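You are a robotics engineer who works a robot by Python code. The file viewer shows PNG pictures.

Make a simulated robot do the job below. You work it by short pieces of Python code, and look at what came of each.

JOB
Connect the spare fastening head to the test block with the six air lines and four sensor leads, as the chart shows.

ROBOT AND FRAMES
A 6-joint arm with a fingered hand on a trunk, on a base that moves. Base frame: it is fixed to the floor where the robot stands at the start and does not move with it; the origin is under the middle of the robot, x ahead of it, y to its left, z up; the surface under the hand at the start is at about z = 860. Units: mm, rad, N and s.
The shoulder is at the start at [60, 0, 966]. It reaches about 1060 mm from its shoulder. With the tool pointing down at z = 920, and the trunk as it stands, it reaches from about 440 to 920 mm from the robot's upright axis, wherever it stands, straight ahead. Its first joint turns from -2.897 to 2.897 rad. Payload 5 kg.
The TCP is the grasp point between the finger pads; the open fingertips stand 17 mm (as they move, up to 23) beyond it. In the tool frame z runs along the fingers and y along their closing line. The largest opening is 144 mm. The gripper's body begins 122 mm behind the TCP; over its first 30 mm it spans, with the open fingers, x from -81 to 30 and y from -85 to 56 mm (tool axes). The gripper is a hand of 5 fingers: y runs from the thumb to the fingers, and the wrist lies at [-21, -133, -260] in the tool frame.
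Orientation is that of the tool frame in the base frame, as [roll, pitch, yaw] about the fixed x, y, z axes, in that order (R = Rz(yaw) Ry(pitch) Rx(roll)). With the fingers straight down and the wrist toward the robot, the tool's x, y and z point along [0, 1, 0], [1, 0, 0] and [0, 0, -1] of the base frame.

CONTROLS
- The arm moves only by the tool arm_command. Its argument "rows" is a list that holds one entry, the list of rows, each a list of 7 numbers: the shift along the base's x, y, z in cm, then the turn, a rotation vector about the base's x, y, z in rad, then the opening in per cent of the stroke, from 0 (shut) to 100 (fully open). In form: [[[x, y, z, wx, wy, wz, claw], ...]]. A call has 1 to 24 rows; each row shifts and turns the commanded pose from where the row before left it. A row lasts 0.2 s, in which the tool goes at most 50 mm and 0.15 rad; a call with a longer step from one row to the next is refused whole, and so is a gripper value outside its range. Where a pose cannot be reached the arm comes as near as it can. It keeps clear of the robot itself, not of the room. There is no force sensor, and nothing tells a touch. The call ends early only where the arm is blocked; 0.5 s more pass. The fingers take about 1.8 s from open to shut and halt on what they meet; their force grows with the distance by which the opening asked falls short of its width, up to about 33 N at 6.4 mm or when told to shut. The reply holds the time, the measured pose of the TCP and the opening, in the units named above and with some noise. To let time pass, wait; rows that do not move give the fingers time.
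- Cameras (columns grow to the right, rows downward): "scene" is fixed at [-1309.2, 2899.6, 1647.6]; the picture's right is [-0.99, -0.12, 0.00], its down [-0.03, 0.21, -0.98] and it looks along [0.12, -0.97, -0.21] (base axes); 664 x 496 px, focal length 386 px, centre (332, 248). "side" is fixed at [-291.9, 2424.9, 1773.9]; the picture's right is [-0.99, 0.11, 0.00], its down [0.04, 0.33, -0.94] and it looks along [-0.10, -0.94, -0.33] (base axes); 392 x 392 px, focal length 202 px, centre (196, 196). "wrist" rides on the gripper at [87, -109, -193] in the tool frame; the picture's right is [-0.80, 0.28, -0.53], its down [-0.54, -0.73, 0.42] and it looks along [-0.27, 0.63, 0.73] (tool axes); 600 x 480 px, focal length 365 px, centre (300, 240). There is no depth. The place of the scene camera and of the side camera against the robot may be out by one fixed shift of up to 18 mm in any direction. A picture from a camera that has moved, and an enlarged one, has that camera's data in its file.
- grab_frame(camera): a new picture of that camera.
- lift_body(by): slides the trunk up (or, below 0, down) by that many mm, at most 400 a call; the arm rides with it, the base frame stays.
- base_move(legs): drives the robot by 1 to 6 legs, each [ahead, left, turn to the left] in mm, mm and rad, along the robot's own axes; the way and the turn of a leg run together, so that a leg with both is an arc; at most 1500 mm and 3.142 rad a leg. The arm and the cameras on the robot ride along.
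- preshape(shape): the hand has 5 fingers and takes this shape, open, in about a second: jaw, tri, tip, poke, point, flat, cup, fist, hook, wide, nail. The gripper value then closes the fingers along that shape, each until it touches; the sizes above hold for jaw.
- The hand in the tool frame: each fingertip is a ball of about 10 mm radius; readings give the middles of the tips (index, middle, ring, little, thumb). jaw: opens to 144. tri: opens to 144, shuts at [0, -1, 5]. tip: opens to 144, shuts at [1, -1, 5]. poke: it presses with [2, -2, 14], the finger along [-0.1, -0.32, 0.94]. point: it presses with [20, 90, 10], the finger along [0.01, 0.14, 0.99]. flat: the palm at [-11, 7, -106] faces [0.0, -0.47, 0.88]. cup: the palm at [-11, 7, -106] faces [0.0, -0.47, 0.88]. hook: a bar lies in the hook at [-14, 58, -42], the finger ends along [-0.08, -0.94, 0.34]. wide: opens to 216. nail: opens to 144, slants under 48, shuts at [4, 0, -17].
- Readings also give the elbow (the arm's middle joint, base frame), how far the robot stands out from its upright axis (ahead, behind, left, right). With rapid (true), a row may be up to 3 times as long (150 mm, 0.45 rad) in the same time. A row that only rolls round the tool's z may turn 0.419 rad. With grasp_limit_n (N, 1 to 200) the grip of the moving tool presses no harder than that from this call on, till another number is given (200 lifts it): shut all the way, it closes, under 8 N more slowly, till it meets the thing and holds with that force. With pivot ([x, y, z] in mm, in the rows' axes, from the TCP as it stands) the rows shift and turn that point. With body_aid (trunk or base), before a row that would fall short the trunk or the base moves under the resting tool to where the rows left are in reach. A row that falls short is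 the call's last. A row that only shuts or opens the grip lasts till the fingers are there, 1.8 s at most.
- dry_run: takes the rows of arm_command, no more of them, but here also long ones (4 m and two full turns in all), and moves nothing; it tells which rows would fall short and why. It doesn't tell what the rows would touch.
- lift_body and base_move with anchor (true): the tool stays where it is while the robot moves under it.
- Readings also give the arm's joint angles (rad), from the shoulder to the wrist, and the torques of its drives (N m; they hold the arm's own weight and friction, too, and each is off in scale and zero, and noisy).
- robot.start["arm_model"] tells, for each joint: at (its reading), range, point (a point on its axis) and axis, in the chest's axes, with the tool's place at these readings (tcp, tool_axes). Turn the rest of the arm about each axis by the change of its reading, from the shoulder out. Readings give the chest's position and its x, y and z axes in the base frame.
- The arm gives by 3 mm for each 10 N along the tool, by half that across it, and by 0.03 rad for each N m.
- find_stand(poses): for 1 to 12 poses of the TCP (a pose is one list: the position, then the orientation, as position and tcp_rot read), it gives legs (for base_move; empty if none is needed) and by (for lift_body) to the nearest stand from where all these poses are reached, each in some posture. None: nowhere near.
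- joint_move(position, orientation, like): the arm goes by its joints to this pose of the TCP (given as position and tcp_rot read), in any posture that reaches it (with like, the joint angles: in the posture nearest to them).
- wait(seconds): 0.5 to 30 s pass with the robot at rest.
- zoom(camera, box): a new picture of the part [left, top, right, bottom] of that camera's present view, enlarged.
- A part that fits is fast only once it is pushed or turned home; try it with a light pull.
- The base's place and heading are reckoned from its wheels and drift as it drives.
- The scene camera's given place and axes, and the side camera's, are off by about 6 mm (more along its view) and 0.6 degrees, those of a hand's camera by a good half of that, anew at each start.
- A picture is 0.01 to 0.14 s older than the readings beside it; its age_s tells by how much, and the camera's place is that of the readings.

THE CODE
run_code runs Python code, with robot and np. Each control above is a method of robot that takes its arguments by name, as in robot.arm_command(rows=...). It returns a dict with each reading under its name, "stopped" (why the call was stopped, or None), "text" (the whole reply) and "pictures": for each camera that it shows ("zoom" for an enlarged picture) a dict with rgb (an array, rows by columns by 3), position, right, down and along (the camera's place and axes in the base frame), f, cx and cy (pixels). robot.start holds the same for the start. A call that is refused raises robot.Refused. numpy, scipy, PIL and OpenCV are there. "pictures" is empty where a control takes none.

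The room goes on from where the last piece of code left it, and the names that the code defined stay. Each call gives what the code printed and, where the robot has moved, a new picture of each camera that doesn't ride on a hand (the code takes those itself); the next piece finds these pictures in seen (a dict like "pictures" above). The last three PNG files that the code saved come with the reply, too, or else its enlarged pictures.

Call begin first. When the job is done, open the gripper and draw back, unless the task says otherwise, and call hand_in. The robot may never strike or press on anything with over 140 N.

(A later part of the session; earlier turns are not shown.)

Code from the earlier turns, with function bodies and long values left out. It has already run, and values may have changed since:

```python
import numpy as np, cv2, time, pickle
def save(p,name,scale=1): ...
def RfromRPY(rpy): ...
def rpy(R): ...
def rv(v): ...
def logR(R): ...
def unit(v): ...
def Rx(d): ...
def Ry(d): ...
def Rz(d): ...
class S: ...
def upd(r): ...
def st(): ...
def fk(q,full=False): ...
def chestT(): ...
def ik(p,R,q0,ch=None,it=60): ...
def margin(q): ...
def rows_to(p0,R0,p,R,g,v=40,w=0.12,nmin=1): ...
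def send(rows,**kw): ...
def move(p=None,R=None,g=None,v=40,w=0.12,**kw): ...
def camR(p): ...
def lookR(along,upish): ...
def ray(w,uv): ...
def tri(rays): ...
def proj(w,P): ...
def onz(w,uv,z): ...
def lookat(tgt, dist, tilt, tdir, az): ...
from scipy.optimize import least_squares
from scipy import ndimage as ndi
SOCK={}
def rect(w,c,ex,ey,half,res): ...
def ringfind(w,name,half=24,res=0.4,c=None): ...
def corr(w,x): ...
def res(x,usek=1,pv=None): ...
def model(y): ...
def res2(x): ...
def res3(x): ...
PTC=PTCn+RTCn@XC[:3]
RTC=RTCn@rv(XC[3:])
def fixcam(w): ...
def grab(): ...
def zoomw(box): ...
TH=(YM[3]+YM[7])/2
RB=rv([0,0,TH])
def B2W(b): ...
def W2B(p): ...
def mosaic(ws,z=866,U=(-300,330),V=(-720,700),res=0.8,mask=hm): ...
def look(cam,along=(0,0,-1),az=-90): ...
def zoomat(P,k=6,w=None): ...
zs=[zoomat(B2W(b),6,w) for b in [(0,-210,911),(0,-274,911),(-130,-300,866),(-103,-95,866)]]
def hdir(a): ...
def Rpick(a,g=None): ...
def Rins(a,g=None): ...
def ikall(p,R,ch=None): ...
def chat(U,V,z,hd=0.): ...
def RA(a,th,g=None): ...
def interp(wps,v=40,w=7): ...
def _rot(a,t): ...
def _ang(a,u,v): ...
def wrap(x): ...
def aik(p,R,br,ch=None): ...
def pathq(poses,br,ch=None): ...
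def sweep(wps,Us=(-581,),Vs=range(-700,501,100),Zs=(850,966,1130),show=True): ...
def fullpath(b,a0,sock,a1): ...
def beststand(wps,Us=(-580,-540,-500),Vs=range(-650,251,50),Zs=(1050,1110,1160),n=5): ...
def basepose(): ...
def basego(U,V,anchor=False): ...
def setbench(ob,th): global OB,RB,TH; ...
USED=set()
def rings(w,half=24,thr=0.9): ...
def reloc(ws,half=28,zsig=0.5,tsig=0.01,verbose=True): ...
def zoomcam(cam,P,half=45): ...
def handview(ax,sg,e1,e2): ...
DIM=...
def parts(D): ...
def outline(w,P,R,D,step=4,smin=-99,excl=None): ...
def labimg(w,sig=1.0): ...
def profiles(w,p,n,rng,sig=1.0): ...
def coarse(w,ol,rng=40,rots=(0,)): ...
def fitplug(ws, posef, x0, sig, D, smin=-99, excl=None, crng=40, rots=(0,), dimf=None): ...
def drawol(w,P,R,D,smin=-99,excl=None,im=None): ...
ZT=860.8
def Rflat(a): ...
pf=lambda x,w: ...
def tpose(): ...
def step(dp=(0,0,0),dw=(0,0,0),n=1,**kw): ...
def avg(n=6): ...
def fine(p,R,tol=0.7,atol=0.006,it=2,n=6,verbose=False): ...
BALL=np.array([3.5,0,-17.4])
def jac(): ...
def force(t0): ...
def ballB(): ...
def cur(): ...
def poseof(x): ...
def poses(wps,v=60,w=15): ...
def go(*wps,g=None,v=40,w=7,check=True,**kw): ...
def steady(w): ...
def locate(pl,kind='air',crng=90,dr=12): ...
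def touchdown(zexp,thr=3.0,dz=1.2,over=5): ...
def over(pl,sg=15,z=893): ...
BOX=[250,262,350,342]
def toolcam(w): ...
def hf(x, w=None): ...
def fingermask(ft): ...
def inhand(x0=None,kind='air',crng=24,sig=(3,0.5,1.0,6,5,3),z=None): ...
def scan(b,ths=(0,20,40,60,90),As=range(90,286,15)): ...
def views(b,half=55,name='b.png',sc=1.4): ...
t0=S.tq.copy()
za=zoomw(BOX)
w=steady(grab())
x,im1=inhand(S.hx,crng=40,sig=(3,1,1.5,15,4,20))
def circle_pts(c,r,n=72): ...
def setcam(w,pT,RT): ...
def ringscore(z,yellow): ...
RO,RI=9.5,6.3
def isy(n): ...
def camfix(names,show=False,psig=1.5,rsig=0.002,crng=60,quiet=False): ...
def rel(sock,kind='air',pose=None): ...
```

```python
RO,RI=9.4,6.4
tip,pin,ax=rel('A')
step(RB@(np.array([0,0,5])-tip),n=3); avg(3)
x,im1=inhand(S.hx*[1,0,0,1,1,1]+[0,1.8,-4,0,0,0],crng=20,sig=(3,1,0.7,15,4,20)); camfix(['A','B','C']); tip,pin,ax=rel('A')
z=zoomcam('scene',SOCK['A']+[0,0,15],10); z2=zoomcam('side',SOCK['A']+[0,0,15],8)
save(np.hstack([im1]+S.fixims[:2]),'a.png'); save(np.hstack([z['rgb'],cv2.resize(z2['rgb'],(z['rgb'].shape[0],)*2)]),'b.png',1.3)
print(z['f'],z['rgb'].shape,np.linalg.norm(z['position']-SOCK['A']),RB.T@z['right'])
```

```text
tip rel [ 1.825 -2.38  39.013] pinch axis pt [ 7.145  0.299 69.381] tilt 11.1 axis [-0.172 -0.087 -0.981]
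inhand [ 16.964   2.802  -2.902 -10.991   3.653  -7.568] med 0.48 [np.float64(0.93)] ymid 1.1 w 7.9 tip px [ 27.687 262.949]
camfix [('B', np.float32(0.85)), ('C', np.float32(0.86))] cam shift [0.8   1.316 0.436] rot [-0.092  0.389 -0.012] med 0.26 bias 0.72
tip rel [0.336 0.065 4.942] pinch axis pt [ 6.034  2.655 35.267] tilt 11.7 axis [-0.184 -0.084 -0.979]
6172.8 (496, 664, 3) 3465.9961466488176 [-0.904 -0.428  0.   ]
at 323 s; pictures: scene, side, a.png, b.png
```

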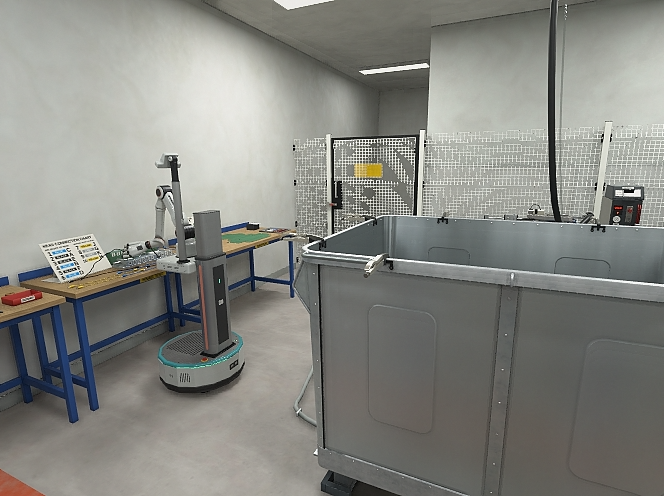

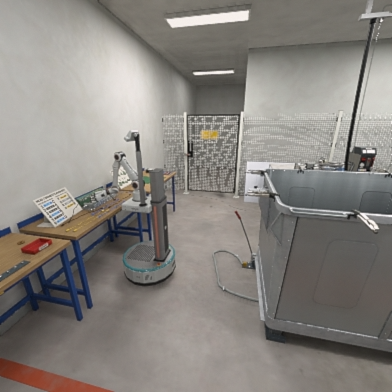

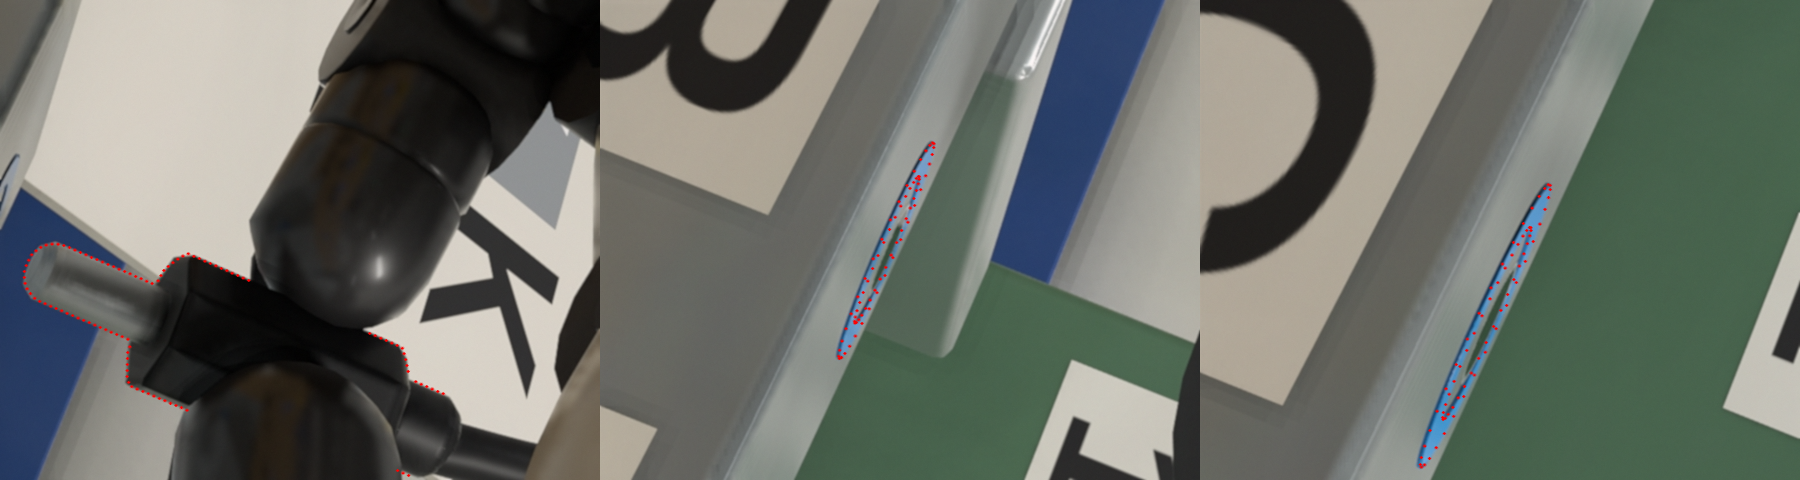

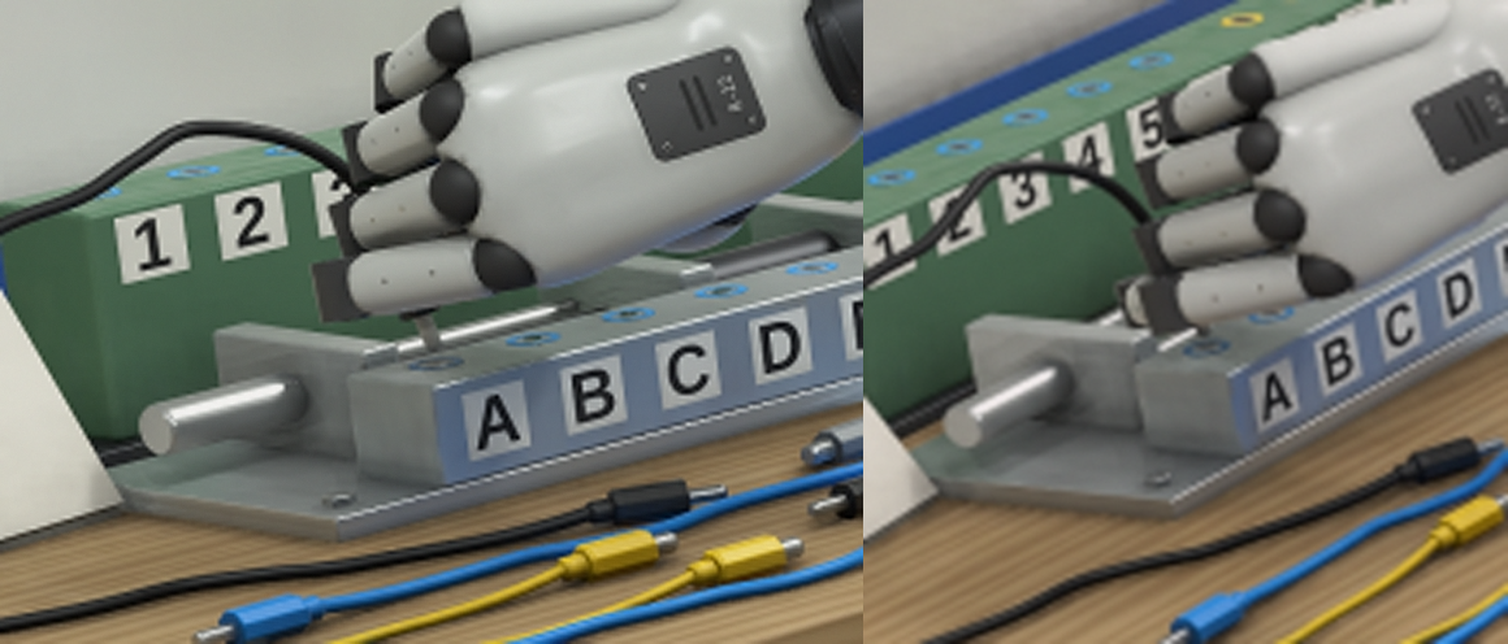

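```python
BOX=[240,258,340,338]
step((0,0,-2.5)); avg(3); t0=S.tq.copy(); b0=ballB()
ims=[]
off=(pin-tip)[:2]
for k,d in enumerate([(0,0,-3),(0,0,-2.5),(0,0,-2),(*(-off*0.5),-1.5),(*(-off*0.5),-1.5)]):
    step(RB@np.array(d,float)); avg(2); F=force(t0); print(k,ballB()-b0,F,S.w); ims.append(zoomw(BOX)['rgb'])
    if F[2]>7: break
save(np.hstack([ims[0],ims[len(ims)//2],ims[-1]]),'a.png')
z=zoomcam('scene',SOCK['A']+[0,0,15],10); save(z,'b.png')
```

```text
0 [-0.339  1.169 -3.833] [-0.261 -0.04  -0.263] 7.9
1 [-0.466  1.074 -5.033] [1.23  0.799 1.732] 7.9
2 [ 0.154  2.368 -6.833] [0.018 0.073 4.078] 7.0
3 [-2.448  0.031 -7.968] [0.678 0.164 6.266] 6.8
4 [ -5.707  -1.577 -10.068] [ 1.252 -0.23   5.425] 6.4
at 331 s; pictures: scene, side, a.png, b.png
```

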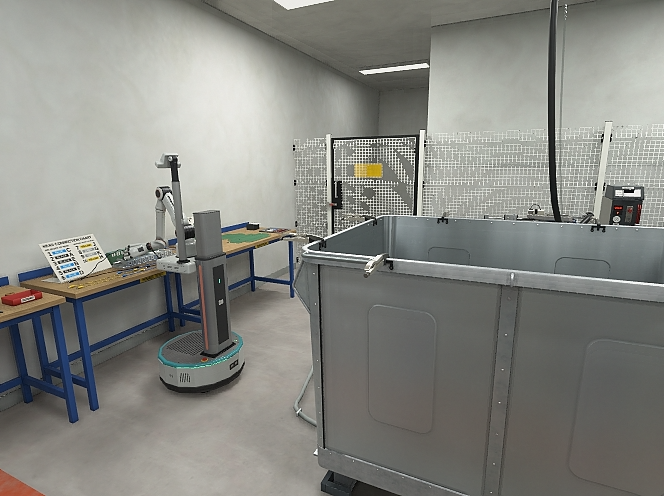

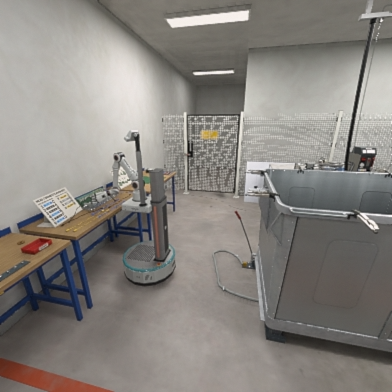

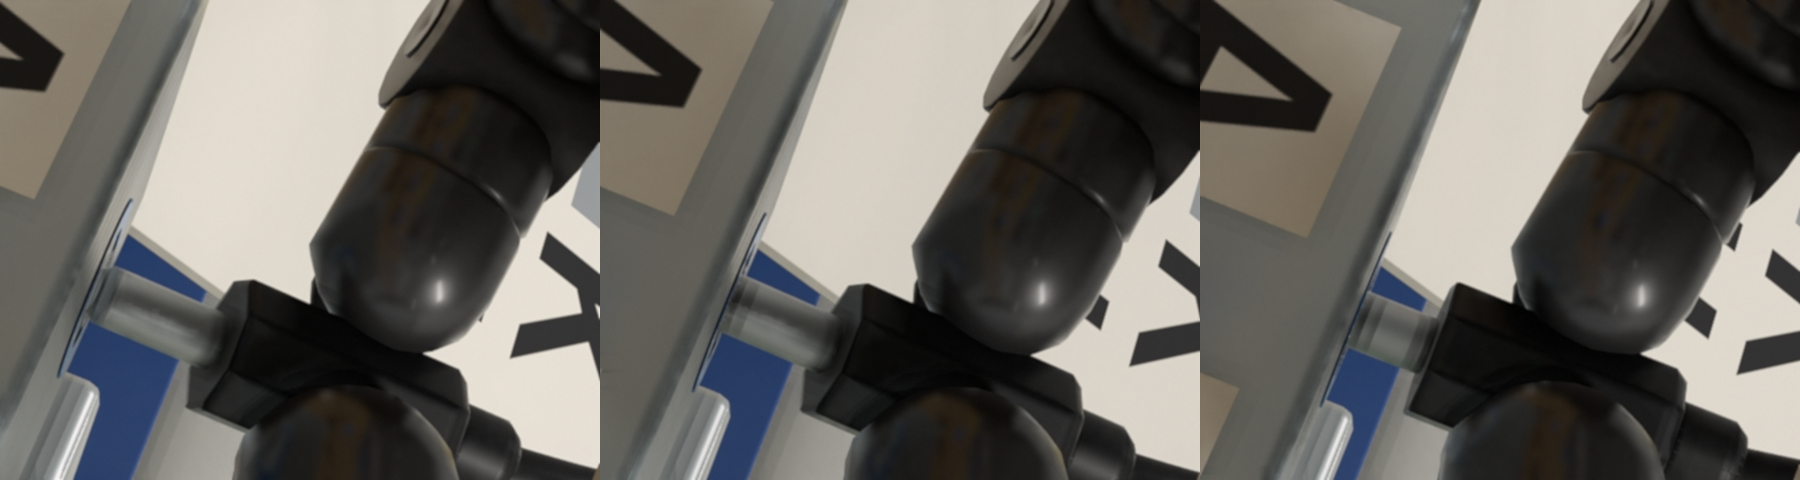

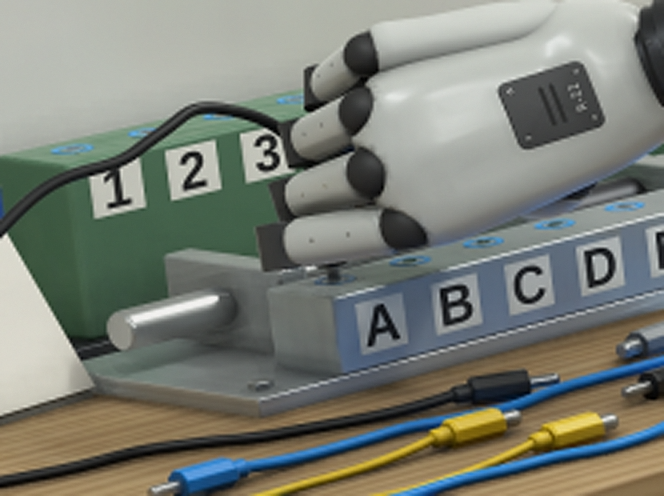

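```python
step(grasp_limit_n=25); ims=[]
for k in range(8):
    step(RB@np.array([0,0,-2.])); avg(2); F=force(t0); print(k,ballB()-b0,F,S.w); ims.append(zoomw(BOX)['rgb'])
    if F[2]>20 or (ballB()-b0)[2]<-19.5: break
while len(ims)<6: ims.append(ims[-1])
save(np.vstack([np.hstack(ims[:3]),np.hstack(ims[-3:])]),'a.png')
```

```text
0 [ -4.599  -2.018 -11.184] [ 1.321 -2.113  6.83 ] 5.5
1 [ -5.681  -2.288 -11.786] [-2.088 -2.447 12.643] 5.5
2 [ -4.669  -2.162 -12.386] [-0.906 -0.736 12.583] 5.5
3 [ -6.344  -1.559 -15.286] [-2.495 -1.605 17.173] 5.6
4 [ -5.809  -1.873 -17.136] [-0.813 -2.184 14.741] 5.5
5 [ -5.713  -2.825 -19.086] [-1.212 -1.35  13.394] 5.2
6 [ -5.836  -2.797 -19.187] [-1.123 -2.462 17.715] 5.2
7 [ -5.9    -2.923 -19.886] [-5.634 -4.086 22.851] 5.1
at 340 s; pictures: scene, side, a.png
```

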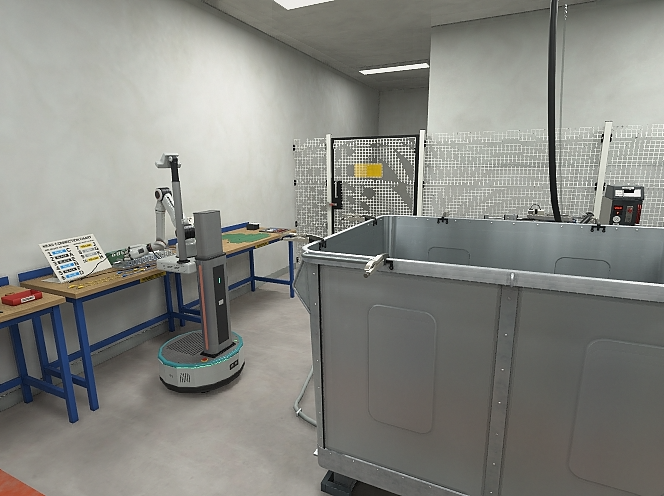

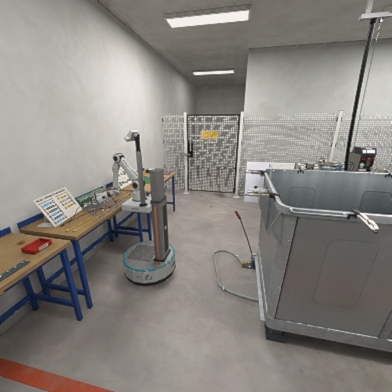

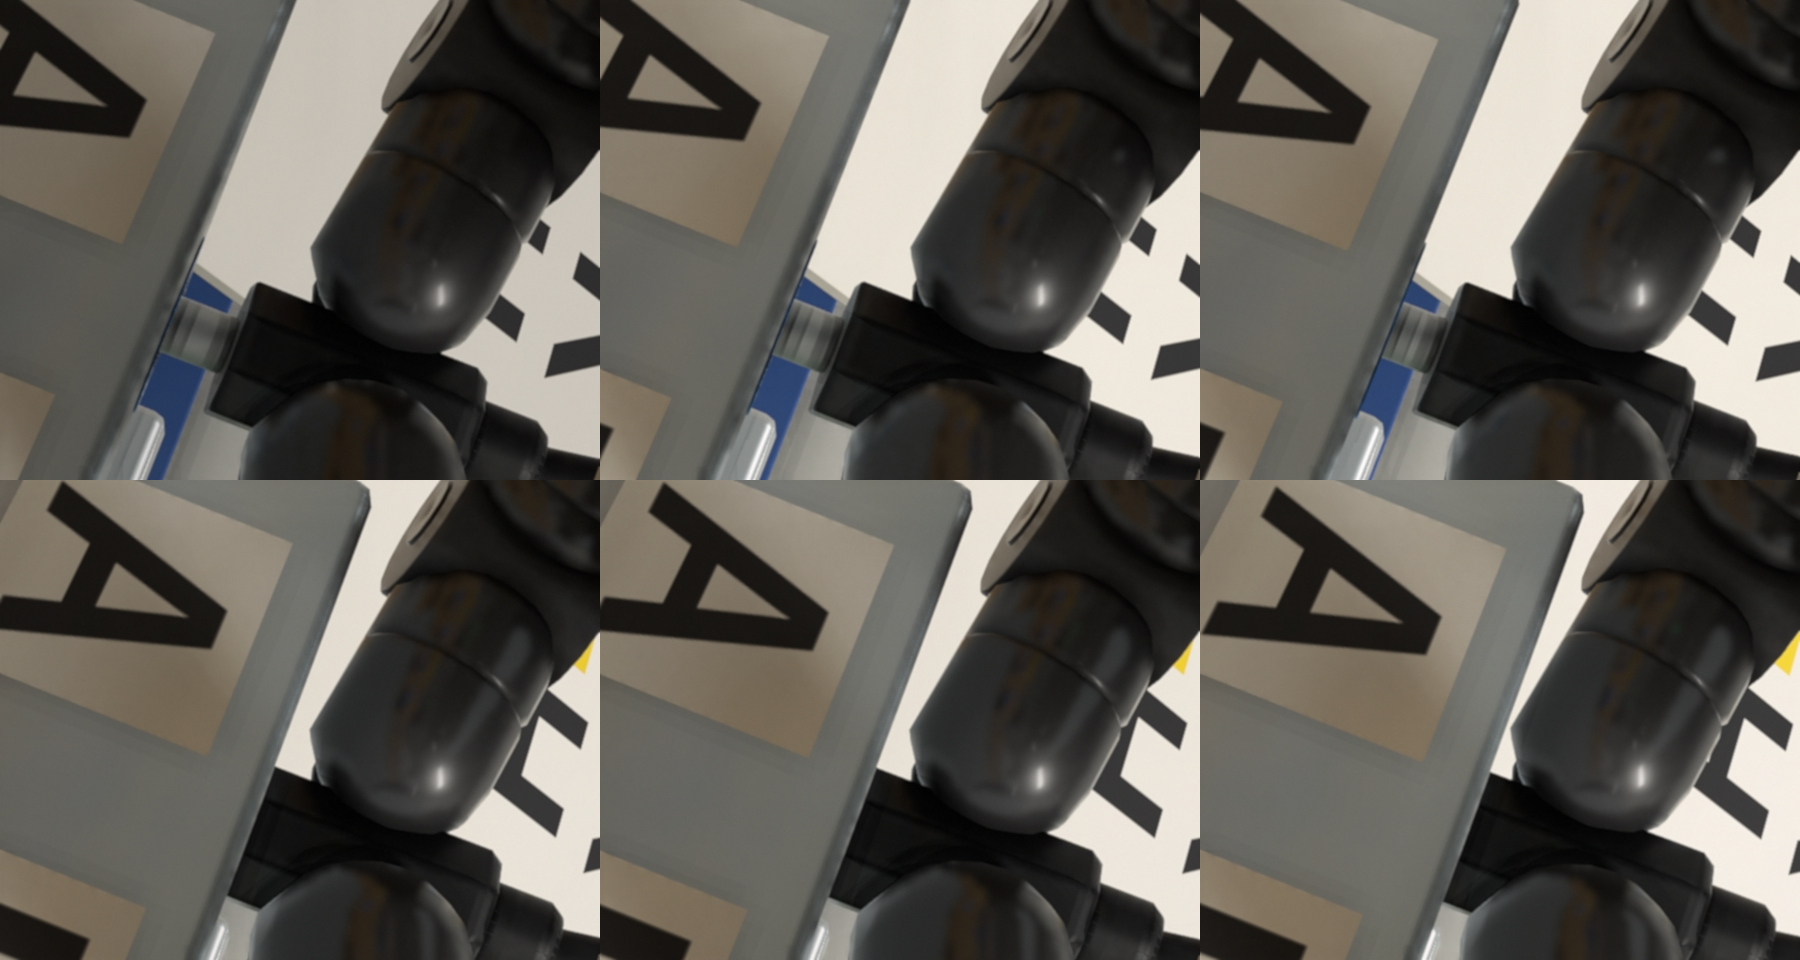

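```python
for d in (5,2,1.5,1.5):
    step((0,0,d)); avg(2); F=force(t0); print(ballB()-b0,F,S.w)
    if F[2]<-4: break
za=zoomw(BOX); step((0,0,-2.5)); avg(2); print(force(t0))
S.g=18; step(); step(); print(S.w); zb=zoomw(BOX)
USED.add('A')
c=cur(); go((c[0]-45,c[1]-4,c[2]+8,c[3],88),(-70,-10,975,190,80),v=15); avg(3); w=steady(grab()); zc=zoomat(SOCK['A']+[0,0,15],5,w)
save(np.hstack([za['rgb'],zb['rgb'],zc['rgb']]),'a.png'); views([-30,150,920],42)
```

```text
[ -6.084  -2.932 -19.516] [-1.093 -1.592  7.47 ] 5.2
[ -6.594  -1.457 -18.486] [ 1.125 -0.055  4.313] 5.3
[ -7.045  -1.636 -18.516] [ 1.496 -0.098 -3.232] 5.3
[ -5.378  -2.706 -16.96 ] [ 1.319  0.747 -1.717] 6.3
[0.649 3.627 9.049]
26.6
at 353 s; pictures: scene, side, a.png, b.png
```

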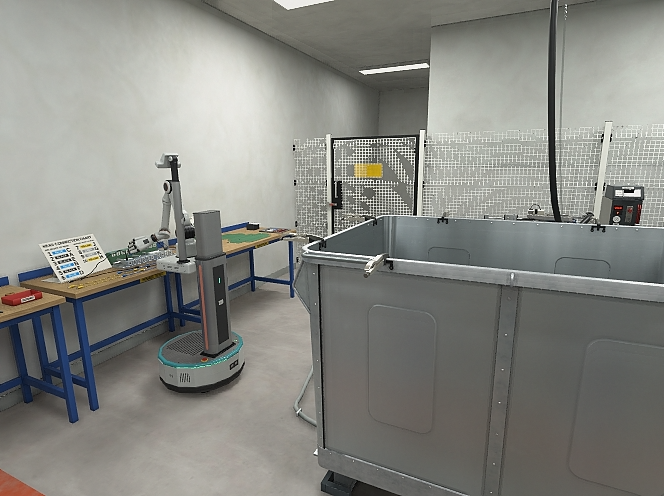

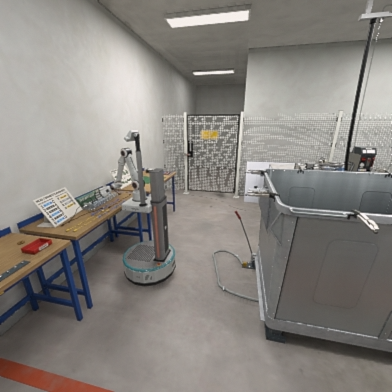

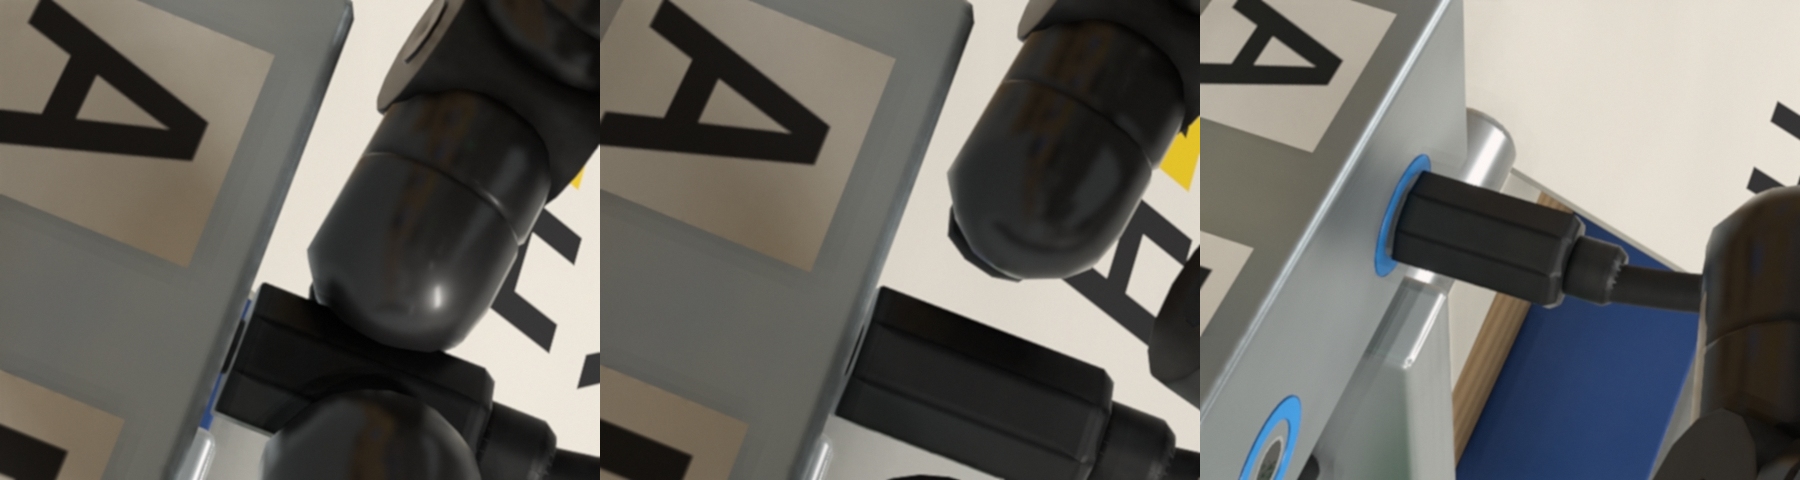

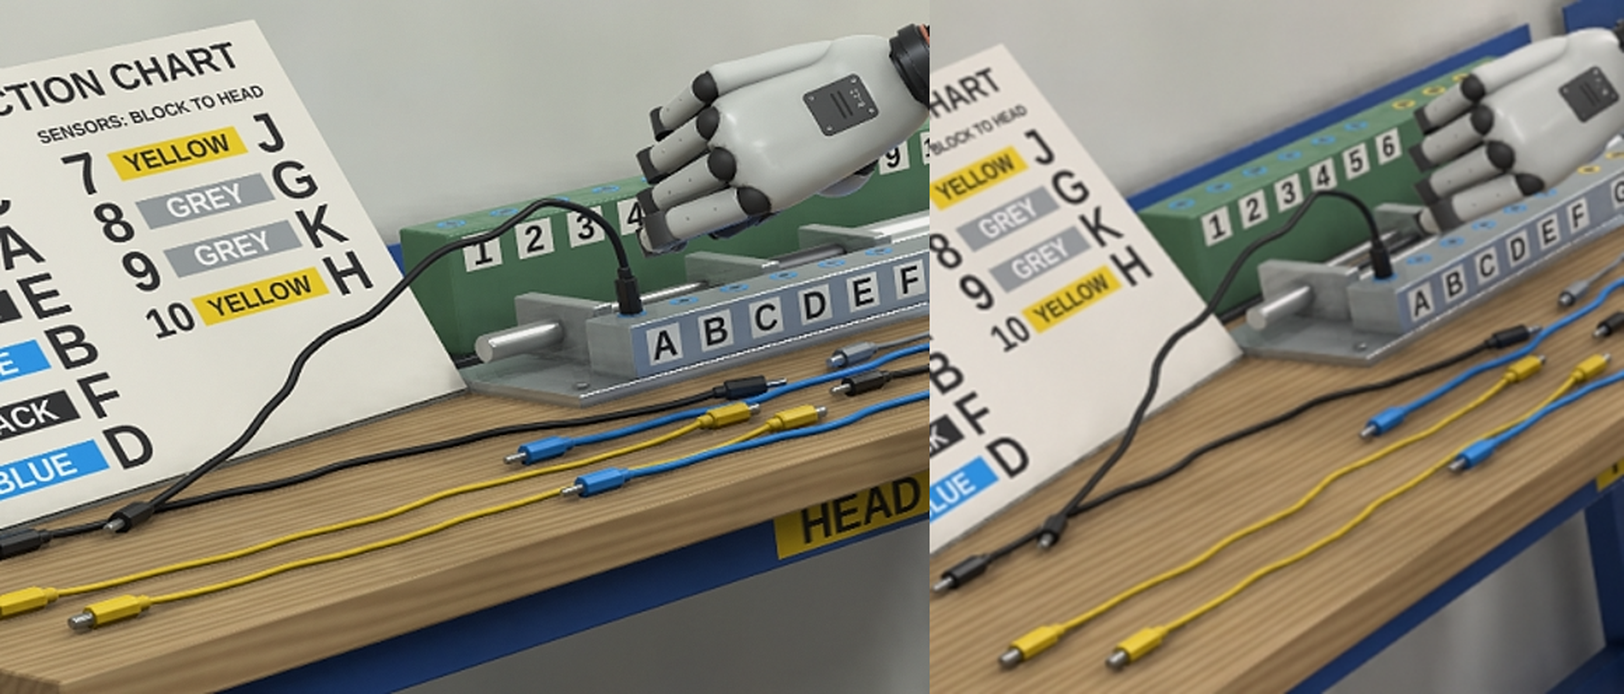

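```python
def Rup(x): return RB@Rx(x[3])@Ry(x[4])@Rz(x[5])@np.array([[0,0,-1.],[0,1,0],[1,0,0]]).T
def seatcheck(sock,nbrs,kind='air',ex=None):
    avg(3); camfix(nbrs,quiet=True); w=setcam(dict(f=364.9,cx=300.,cy=240.),*S.fix)
    z=setcam(zoomat(SOCK[sock]+[0,0,14],6,w),*S.fix); D=dict(DIM[kind],Lp=0.01,rt=0.005)
    f=lambda x,w:(SOCK[sock]+RB@x[:3],Rup(x))
    x,info=fitplug([z],f,[0,0,0,0,0,0],[0.4,0.4,3,3,3,30],D,crng=30,excl=ex)
    print('seat',sock,x,'med %.2f'%info['med'],info['ok']); return x,drawol(z,*f(x,z),D),z
go((-60,10,985,195,75)); x,im,z=seatcheck('A',['B','C'])
go((-45,10,945,195,88)); avg(2); z2=zoomat(SOCK['A']+[0,0,10],6,steady(grab()))
save(np.hstack([im,z2['rgb']]),'a.png',1.5)
```

```text
seat A [-0.458  0.509  0.306 -0.326 -0.845 -1.748] med 0.43 [np.float64(0.93)]
at 356 s; pictures: scene, side, a.png
```

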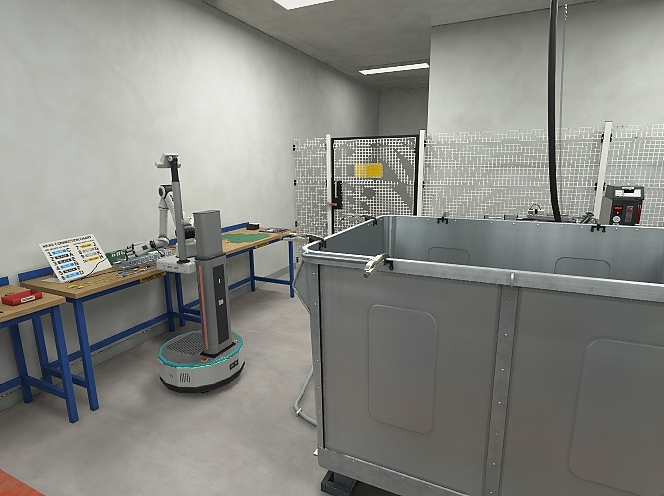

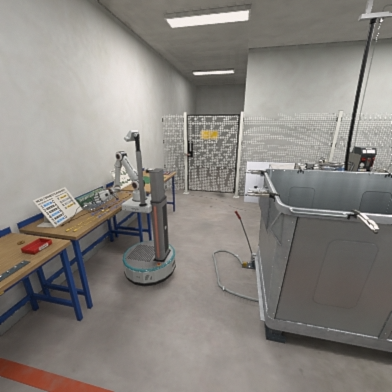

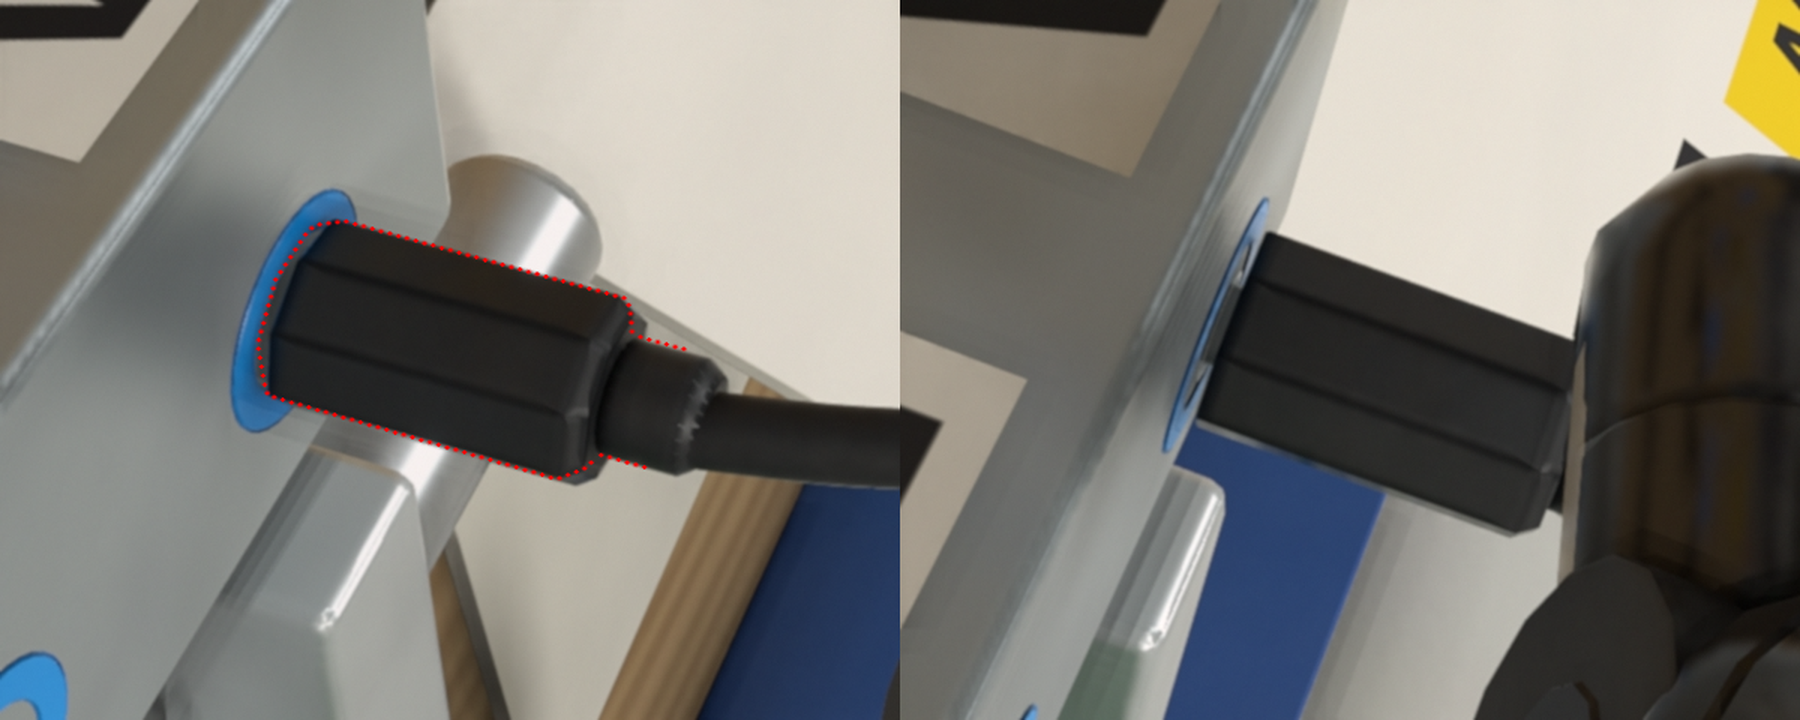

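```python
go((-30,-7,932,195,84),(-12,-3,929,195,84),v=10); avg(3); camfix(['B','C'])
bb=RB.T@(S.fix[0]+S.fix[1]@BALL-SOCK['A']); print(bb)
y=RB.T@S.R[:,1]
step(RB@(np.array([0,0,17])+y*1.0-bb),n=3); S.g=0; step(grasp_limit_n=8); step(); step(grasp_limit_n=200); step(); print(S.w,S.r['fingertips'][0],S.r['fingertips'][4])
avg(3); t0=S.tq.copy(); b0=ballB(); BX=[255,275,305,315]; ims=[zoomw(BX)['rgb']]
for k in range(5):
    step((0,0,-2.)); avg(2); F=force(t0); print(k,ballB()-b0,F,S.w); ims.append(zoomw(BX)['rgb'])
    if F[2]>24: break
while len(ims)<6: ims.append(ims[-1])
save(np.vstack([np.hstack(ims[:3]),np.hstack(ims[-3:])]),'a.png',0.8)
```

```text
camfix [('B', np.float32(0.83)), ('C', np.float32(0.82))] cam shift [-0.191  1.66   0.867] rot [0.945 0.012 0.115] med 0.31 bias 0.83
[-12.981  -2.307  16.286]
8.5 [3.9, 14.1, -15.8] [4.3, -14.6, -19.6]
0 [-0.023 -0.236 -0.383] [-1.54   0.177  6.279] 8.5
1 [ 0.23  -0.064 -0.8  ] [-5.04  -1.998 13.83 ] 9.1
2 [ 0.072  0.094 -1.55 ] [-4.645 -0.38  17.807] 9.1
3 [-0.383 -1.059 -2.483] [-4.961 -0.462 22.641] 9.2
4 [ 0.053 -0.46  -3.216] [-5.751 -0.727 29.927] 9.1
at 368 s; pictures: scene, side, a.png
```

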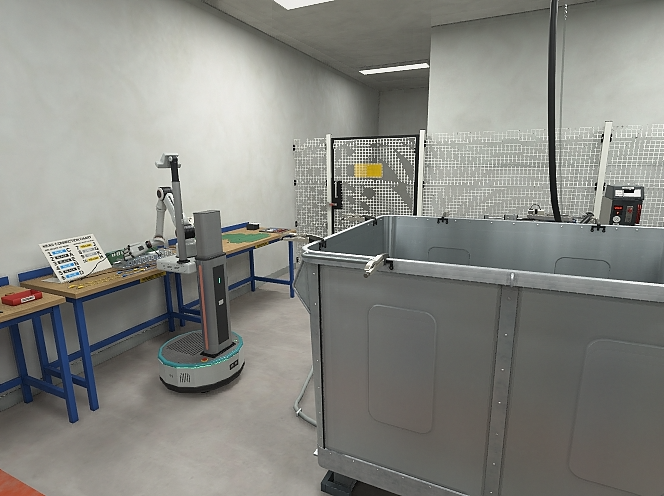

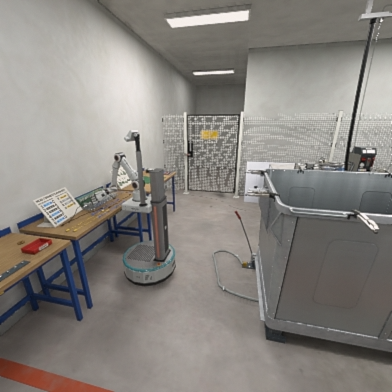

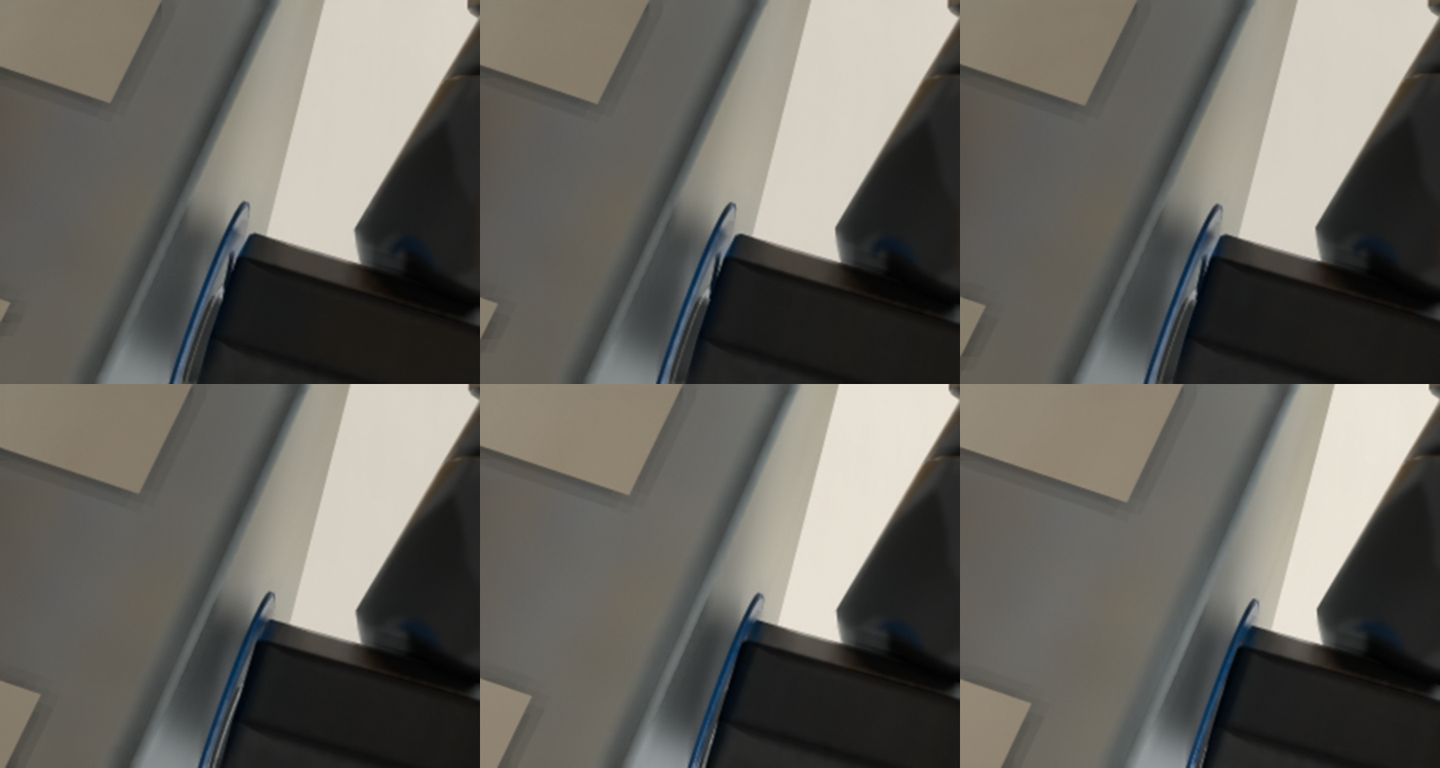

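```python
ims=[]
for d in (3,2,1.5,1.2,1.2,1.2):
    step((0,0,d)); avg(3); F=force(t0); print(ballB()-b0,F,S.w); ims.append(zoomw(BX)['rgb'])
    if F[2]<-5: break
while len(ims)<6: ims.append(ims[-1])
save(np.vstack([np.hstack(ims[:3]),np.hstack(ims[-3:])]),'a.png',0.8)
```

```text
[ 0.148 -0.428 -2.666] [-4.733 -0.813 19.244] 9.1
[-0.232 -0.87  -2.066] [-4.299 -1.386 14.187] 9.0
[-0.272 -0.741 -1.666] [-2.103 -2.429  6.078] 8.7
[-0.6   -1.025 -1.566] [-1.274 -0.573  5.483] 8.4
[ 0.663  0.88  -0.166] [-0.378 -2.89   2.067] 8.3
[ 0.875 -0.875  0.166] [  1.03   -0.37  -11.465] 8.2
at 376 s; pictures: scene, side, a.png
```

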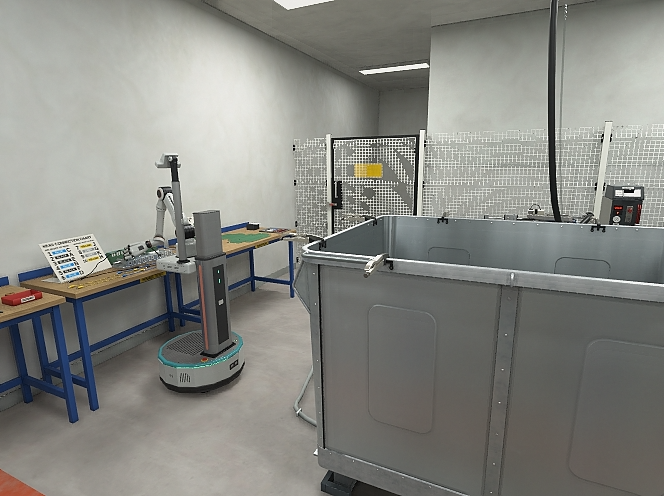

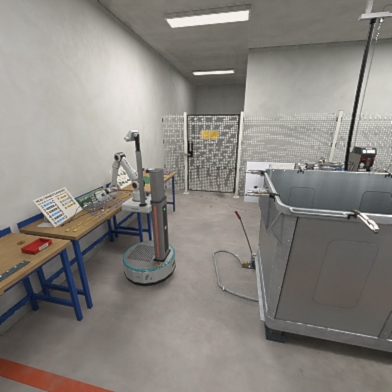

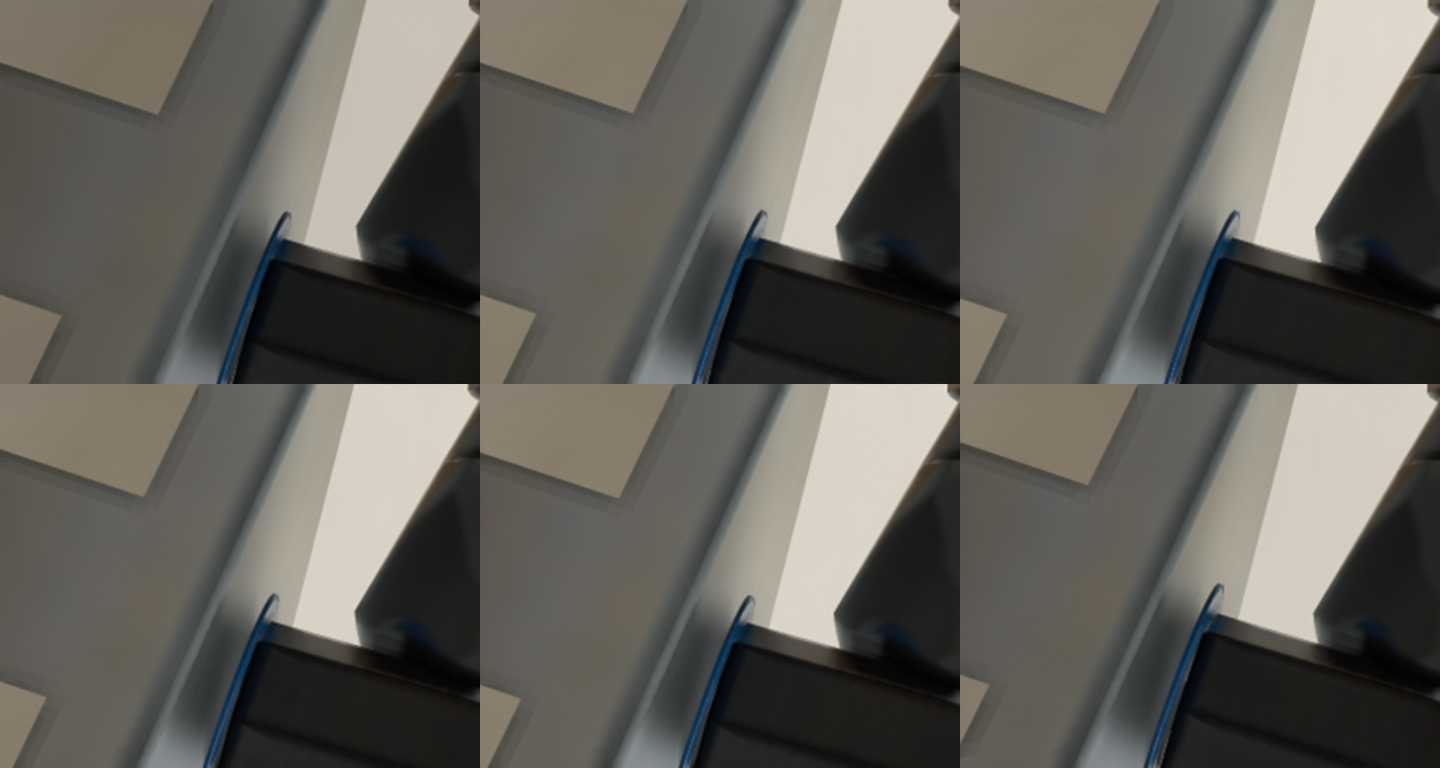

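```python
step((0,0,-8),n=3); avg(2); print(force(t0),ballB()-b0); step((0,0,5.5),n=2); avg(2); print(force(t0))
S.g=18; step(); step()
c=cur(); go((c[0]-45,c[1]-12,c[2]+8,c[3],86),v=15); avg(2); z2=zoomat(SOCK['A']+[0,0,10],6,steady(grab()))
go((-130,-40,1000,195,45),(-150,-150,1060,200,10))
save(z2,'a.png')
print(beststand(fullpath((-130,-297),270,'B',215),Zs=(1154,),Us=(-620,-580,-540)))
print(beststand(fullpath((-124,167),90,'B',215),Zs=(1154,),Us=(-620,-580,-540)))
```

```text
[-3.03  -2.524 15.694] [ 0.349 -1.079 -3.126]
[-0.649 -0.184  4.573]
[(np.float64(0.53), -580, -600, 1154), (np.float64(0.53), -580, -650, 1154), (np.float64(0.52), -540, -650, 1154), (np.float64(0.51), -620, -600, 1154), (np.float64(0.5), -540, -600, 1154)]
[(np.float64(0.18), -620, 250, 1154), (np.float64(0.11), -620, 200, 1154), (np.float64(0.08), -580, 250, 1154), (np.float64(0.05), -620, 150, 1154), (np.float64(0.04), -620, 0, 1154)]
at 386 s; pictures: scene, side, a.png
```

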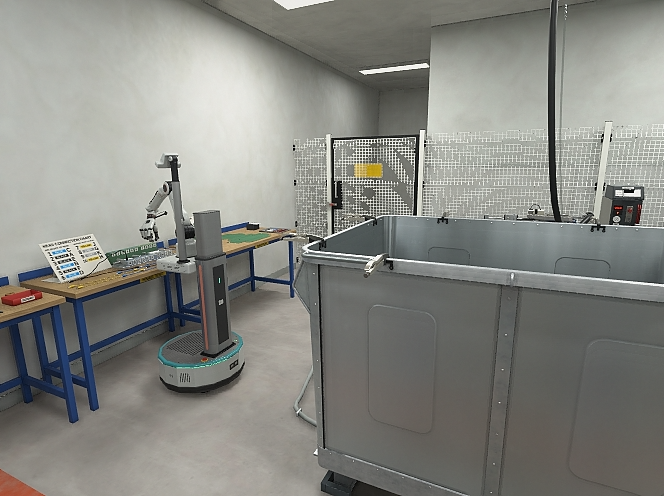

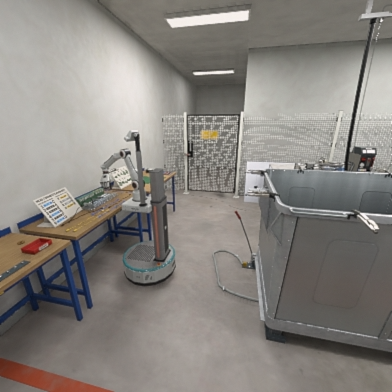

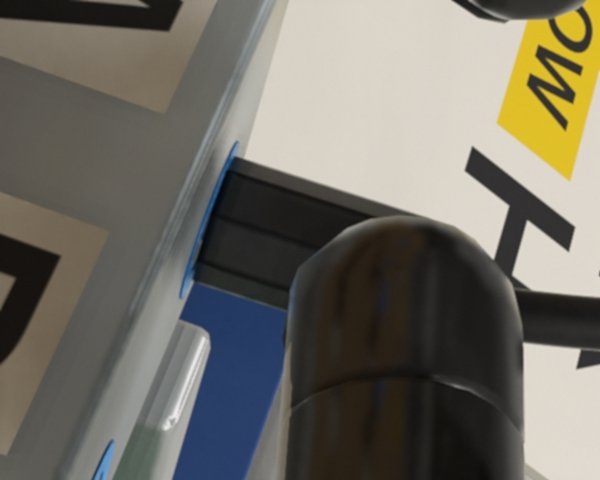

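```python
def Rtilt(a,t): return Rflat(a)@Ry(t)
def zfront(t,D):
    t=np.radians(max(t,0)); r=D['af']/2
    return ZT+max(r*np.cos(t),(D['Lp']-D['rt'])*np.sin(t)+(D['rp']-D['rt'])*np.cos(t)+D['rt'])
def locate(pl,kind='air',crng=110,dr=14,tilt=None,n=5):
    avg(n); w=steady(grab()); z=steady(zoomat(B2W(pl[:3])-7*hdir(pl[3]),5,w)); D=DIM[kind]
    f=lambda x,w:(B2W([x[0],x[1],zfront(x[3],D)]),Rtilt(x[2],x[3])@Rx(x[4]))
    x,info=fitplug([z],f,[pl[0],pl[1],pl[3],tilt or 0,0],[15,15,12,0.01 if tilt is None else 8,0.01 if tilt is None else 15],D,crng=crng,rots=np.radians(np.arange(-dr,dr+1,2)))
    out=np.array([x[0],x[1],zfront(x[3],D),x[2],x[3]]); print('plug',out,'med %.2f'%info['med'],info['ok']); return out,drawol(z,*f(x,z),D),w
def hover(pl,back=62,z=928):
    d=np.array([np.cos(np.radians(pl[3])),np.sin(np.radians(pl[3]))]); return (*(np.array(pl[:2])-back*d),z,pl[3],0)
def pick(pl,kind='air',sg=15.5,grip=22,thr=4.0,g0=None):
    S.g=g0 or (17 if kind=='air' else 19); step()
    t=pl[4] if len(pl)>4 else 0; d=np.array([np.cos(np.radians(pl[3])),np.sin(np.radians(pl[3]))])
    b=np.r_[pl[:2]-sg*np.cos(np.radians(t))*d,895,pl[3],min(t,20)*0.8]; go(b); print('over',fine(*poseof(b),n=4,it=1,tol=1.0)[0])
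    F=touchdown(872.5,thr=thr,dz=1.4); z0=zoomw(BOX)
    S.g=0; step(grasp_limit_n=7); step(); w1=S.w; step(grasp_limit_n=grip); print('grip',w1,S.w)
    step((0,0,8),n=2); step((0,0,22),n=2)
    x,im=inhand([sg,1.8,-3.5,0,0,0],kind,crng=40,sig=(3,1,1,8,4,20)); return np.hstack([z0['rgb'],im])
def touchdown(zexp,thr=3.0,dz=1.2,over=6):
    avg(3); step((0,0,zexp+7-ballB()[2]),n=3); step((0,0,-3)); avg(3); t0=S.tq.copy(); zc=ballB()[2]; s=''
    while zc>zexp-over:
        step((0,0,-dz)); zc-=dz; avg(2); F=force(t0); s+=' [%.1f %.1f F%.1f]'%(zc,ballB()[2],F[2])
        if F[2]>thr: break
    print('touch',s); return F
def standsearch(wps,br=-1,Us=(-640,-600,-560,-520),Vs=range(-650,401,50),Zs=(1154,),n=5):
    P=poses(wps,80,20); out=[]
    for U in Us:
        for V in Vs:
            if U>-600 and (V>300 or V<-380): continue
            for z in Zs: out.append((float(round(pathq(P,br,chat(U,V,z,TH))[0],2)),U,V,z))
    return sorted(out)[::-1][:n]
ins=[(-60,60,1020,205,25),(0,-42,985,212,90),(0,-42,926,212,90)]
for a,t in ((150,-15),(165,0),(180,10)):
    print(a,t,standsearch([(-130,-294,872,270,0),(-130,-270,1000,240,0),(-130,-100,1220,190,0),(-130,200,1380,a,t),(-130,320,1350,a,t),(-110,220,1200,190,10)]+ins))
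    print(a,t,standsearch([(-124,165,872,90,0),(-124,150,1000,100,0),(-130,-50,1250,140,-10),(-130,-200,1380,a,t),(-130,320,1370,a,t),(-110,220,1200,190,10)]+ins))
```

```text
150 -15 [(-0.2, -600, -100, 1154), (-0.25, -560, -100, 1154), (-0.26, -600, -50, 1154), (-0.5, -520, 100, 1154), (-0.5, -520, 50, 1154)]
150 -15 [(-0.5, -520, -200, 1154), (-0.5, -520, -250, 1154), (-0.5, -520, -300, 1154), (-0.5, -520, -350, 1154), (-0.5, -560, -150, 1154)]
165 0 [(-0.11, -560, -200, 1154), (-0.12, -640, -150, 1154), (-0.14, -520, -200, 1154), (-0.14, -600, -150, 1154), (-0.15, -640, -100, 1154)]
165 0 [(-0.5, -520, -150, 1154), (-0.5, -520, -200, 1154), (-0.5, -520, -250, 1154), (-0.5, -520, -300, 1154), (-0.5, -560, -150, 1154)]
180 10 [(-0.06, -520, -250, 1154), (-0.07, -560, -250, 1154), (-0.07, -600, -200, 1154), (-0.09, -640, -150, 1154), (-0.11, -560, -200, 1154)]
180 10 [(-0.5, -520, -200, 1154), (-0.5, -520, -250, 1154), (-0.5, -560, -150, 1154), (-0.5, -560, -200, 1154), (-0.5, -560, -250, 1154)]
at 386 s; pictures: none, as the robot has not moved
```

```python
hm=np.ones((480,600),np.uint8)*255
cv2.fillPoly(hm,[np.array([(255,385),(265,325),(285,280),(315,215),(385,160),(410,148),(460,150),(600,215),(600,480),(535,480),(480,392),(375,465),(300,460),(262,410)])],0)
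def snap(*wps):
    ws=[]
    for x in wps:
        go(x); avg(2); ws.append(steady(grab()))
    return ws
go((-200,-120,1080,150,0)); basego(-630,230)
ws=snap((-200,-330,1100,130,10),(-230,-100,1080,120,0),(-250,130,1050,110,0))
reloc(ws[:2]); save(mosaic(ws,V=(-300,650),U=(-300,200),res=0.7),'a.png')
```

```text
base (array([-629.266,  232.585]), np.float64(-0.007664040860564769))
Traceback (most recent call last):
  File "code55", line 10, in <module>
    ws=snap((-200,-330,1100,130,10),(-230,-100,1080,120,0),(-250,130,1050,110,0))
  File "code55", line 7, in snap
    go(x); avg(2); ws.append(steady(grab()))
    ~~^^^
  File "code31", line 20, in go
    assert m>-0.05 and min(margin(q) for q in Q)>0.02,('path',m,None if Q is None else Q[:,JI])
           ^^^^^^^^^^^^^^^^^^^^^^^^^^^^^^^^^^^^^^^^^^
AssertionError: ('path', -1, None)
at 391 s; pictures: scene, side
```

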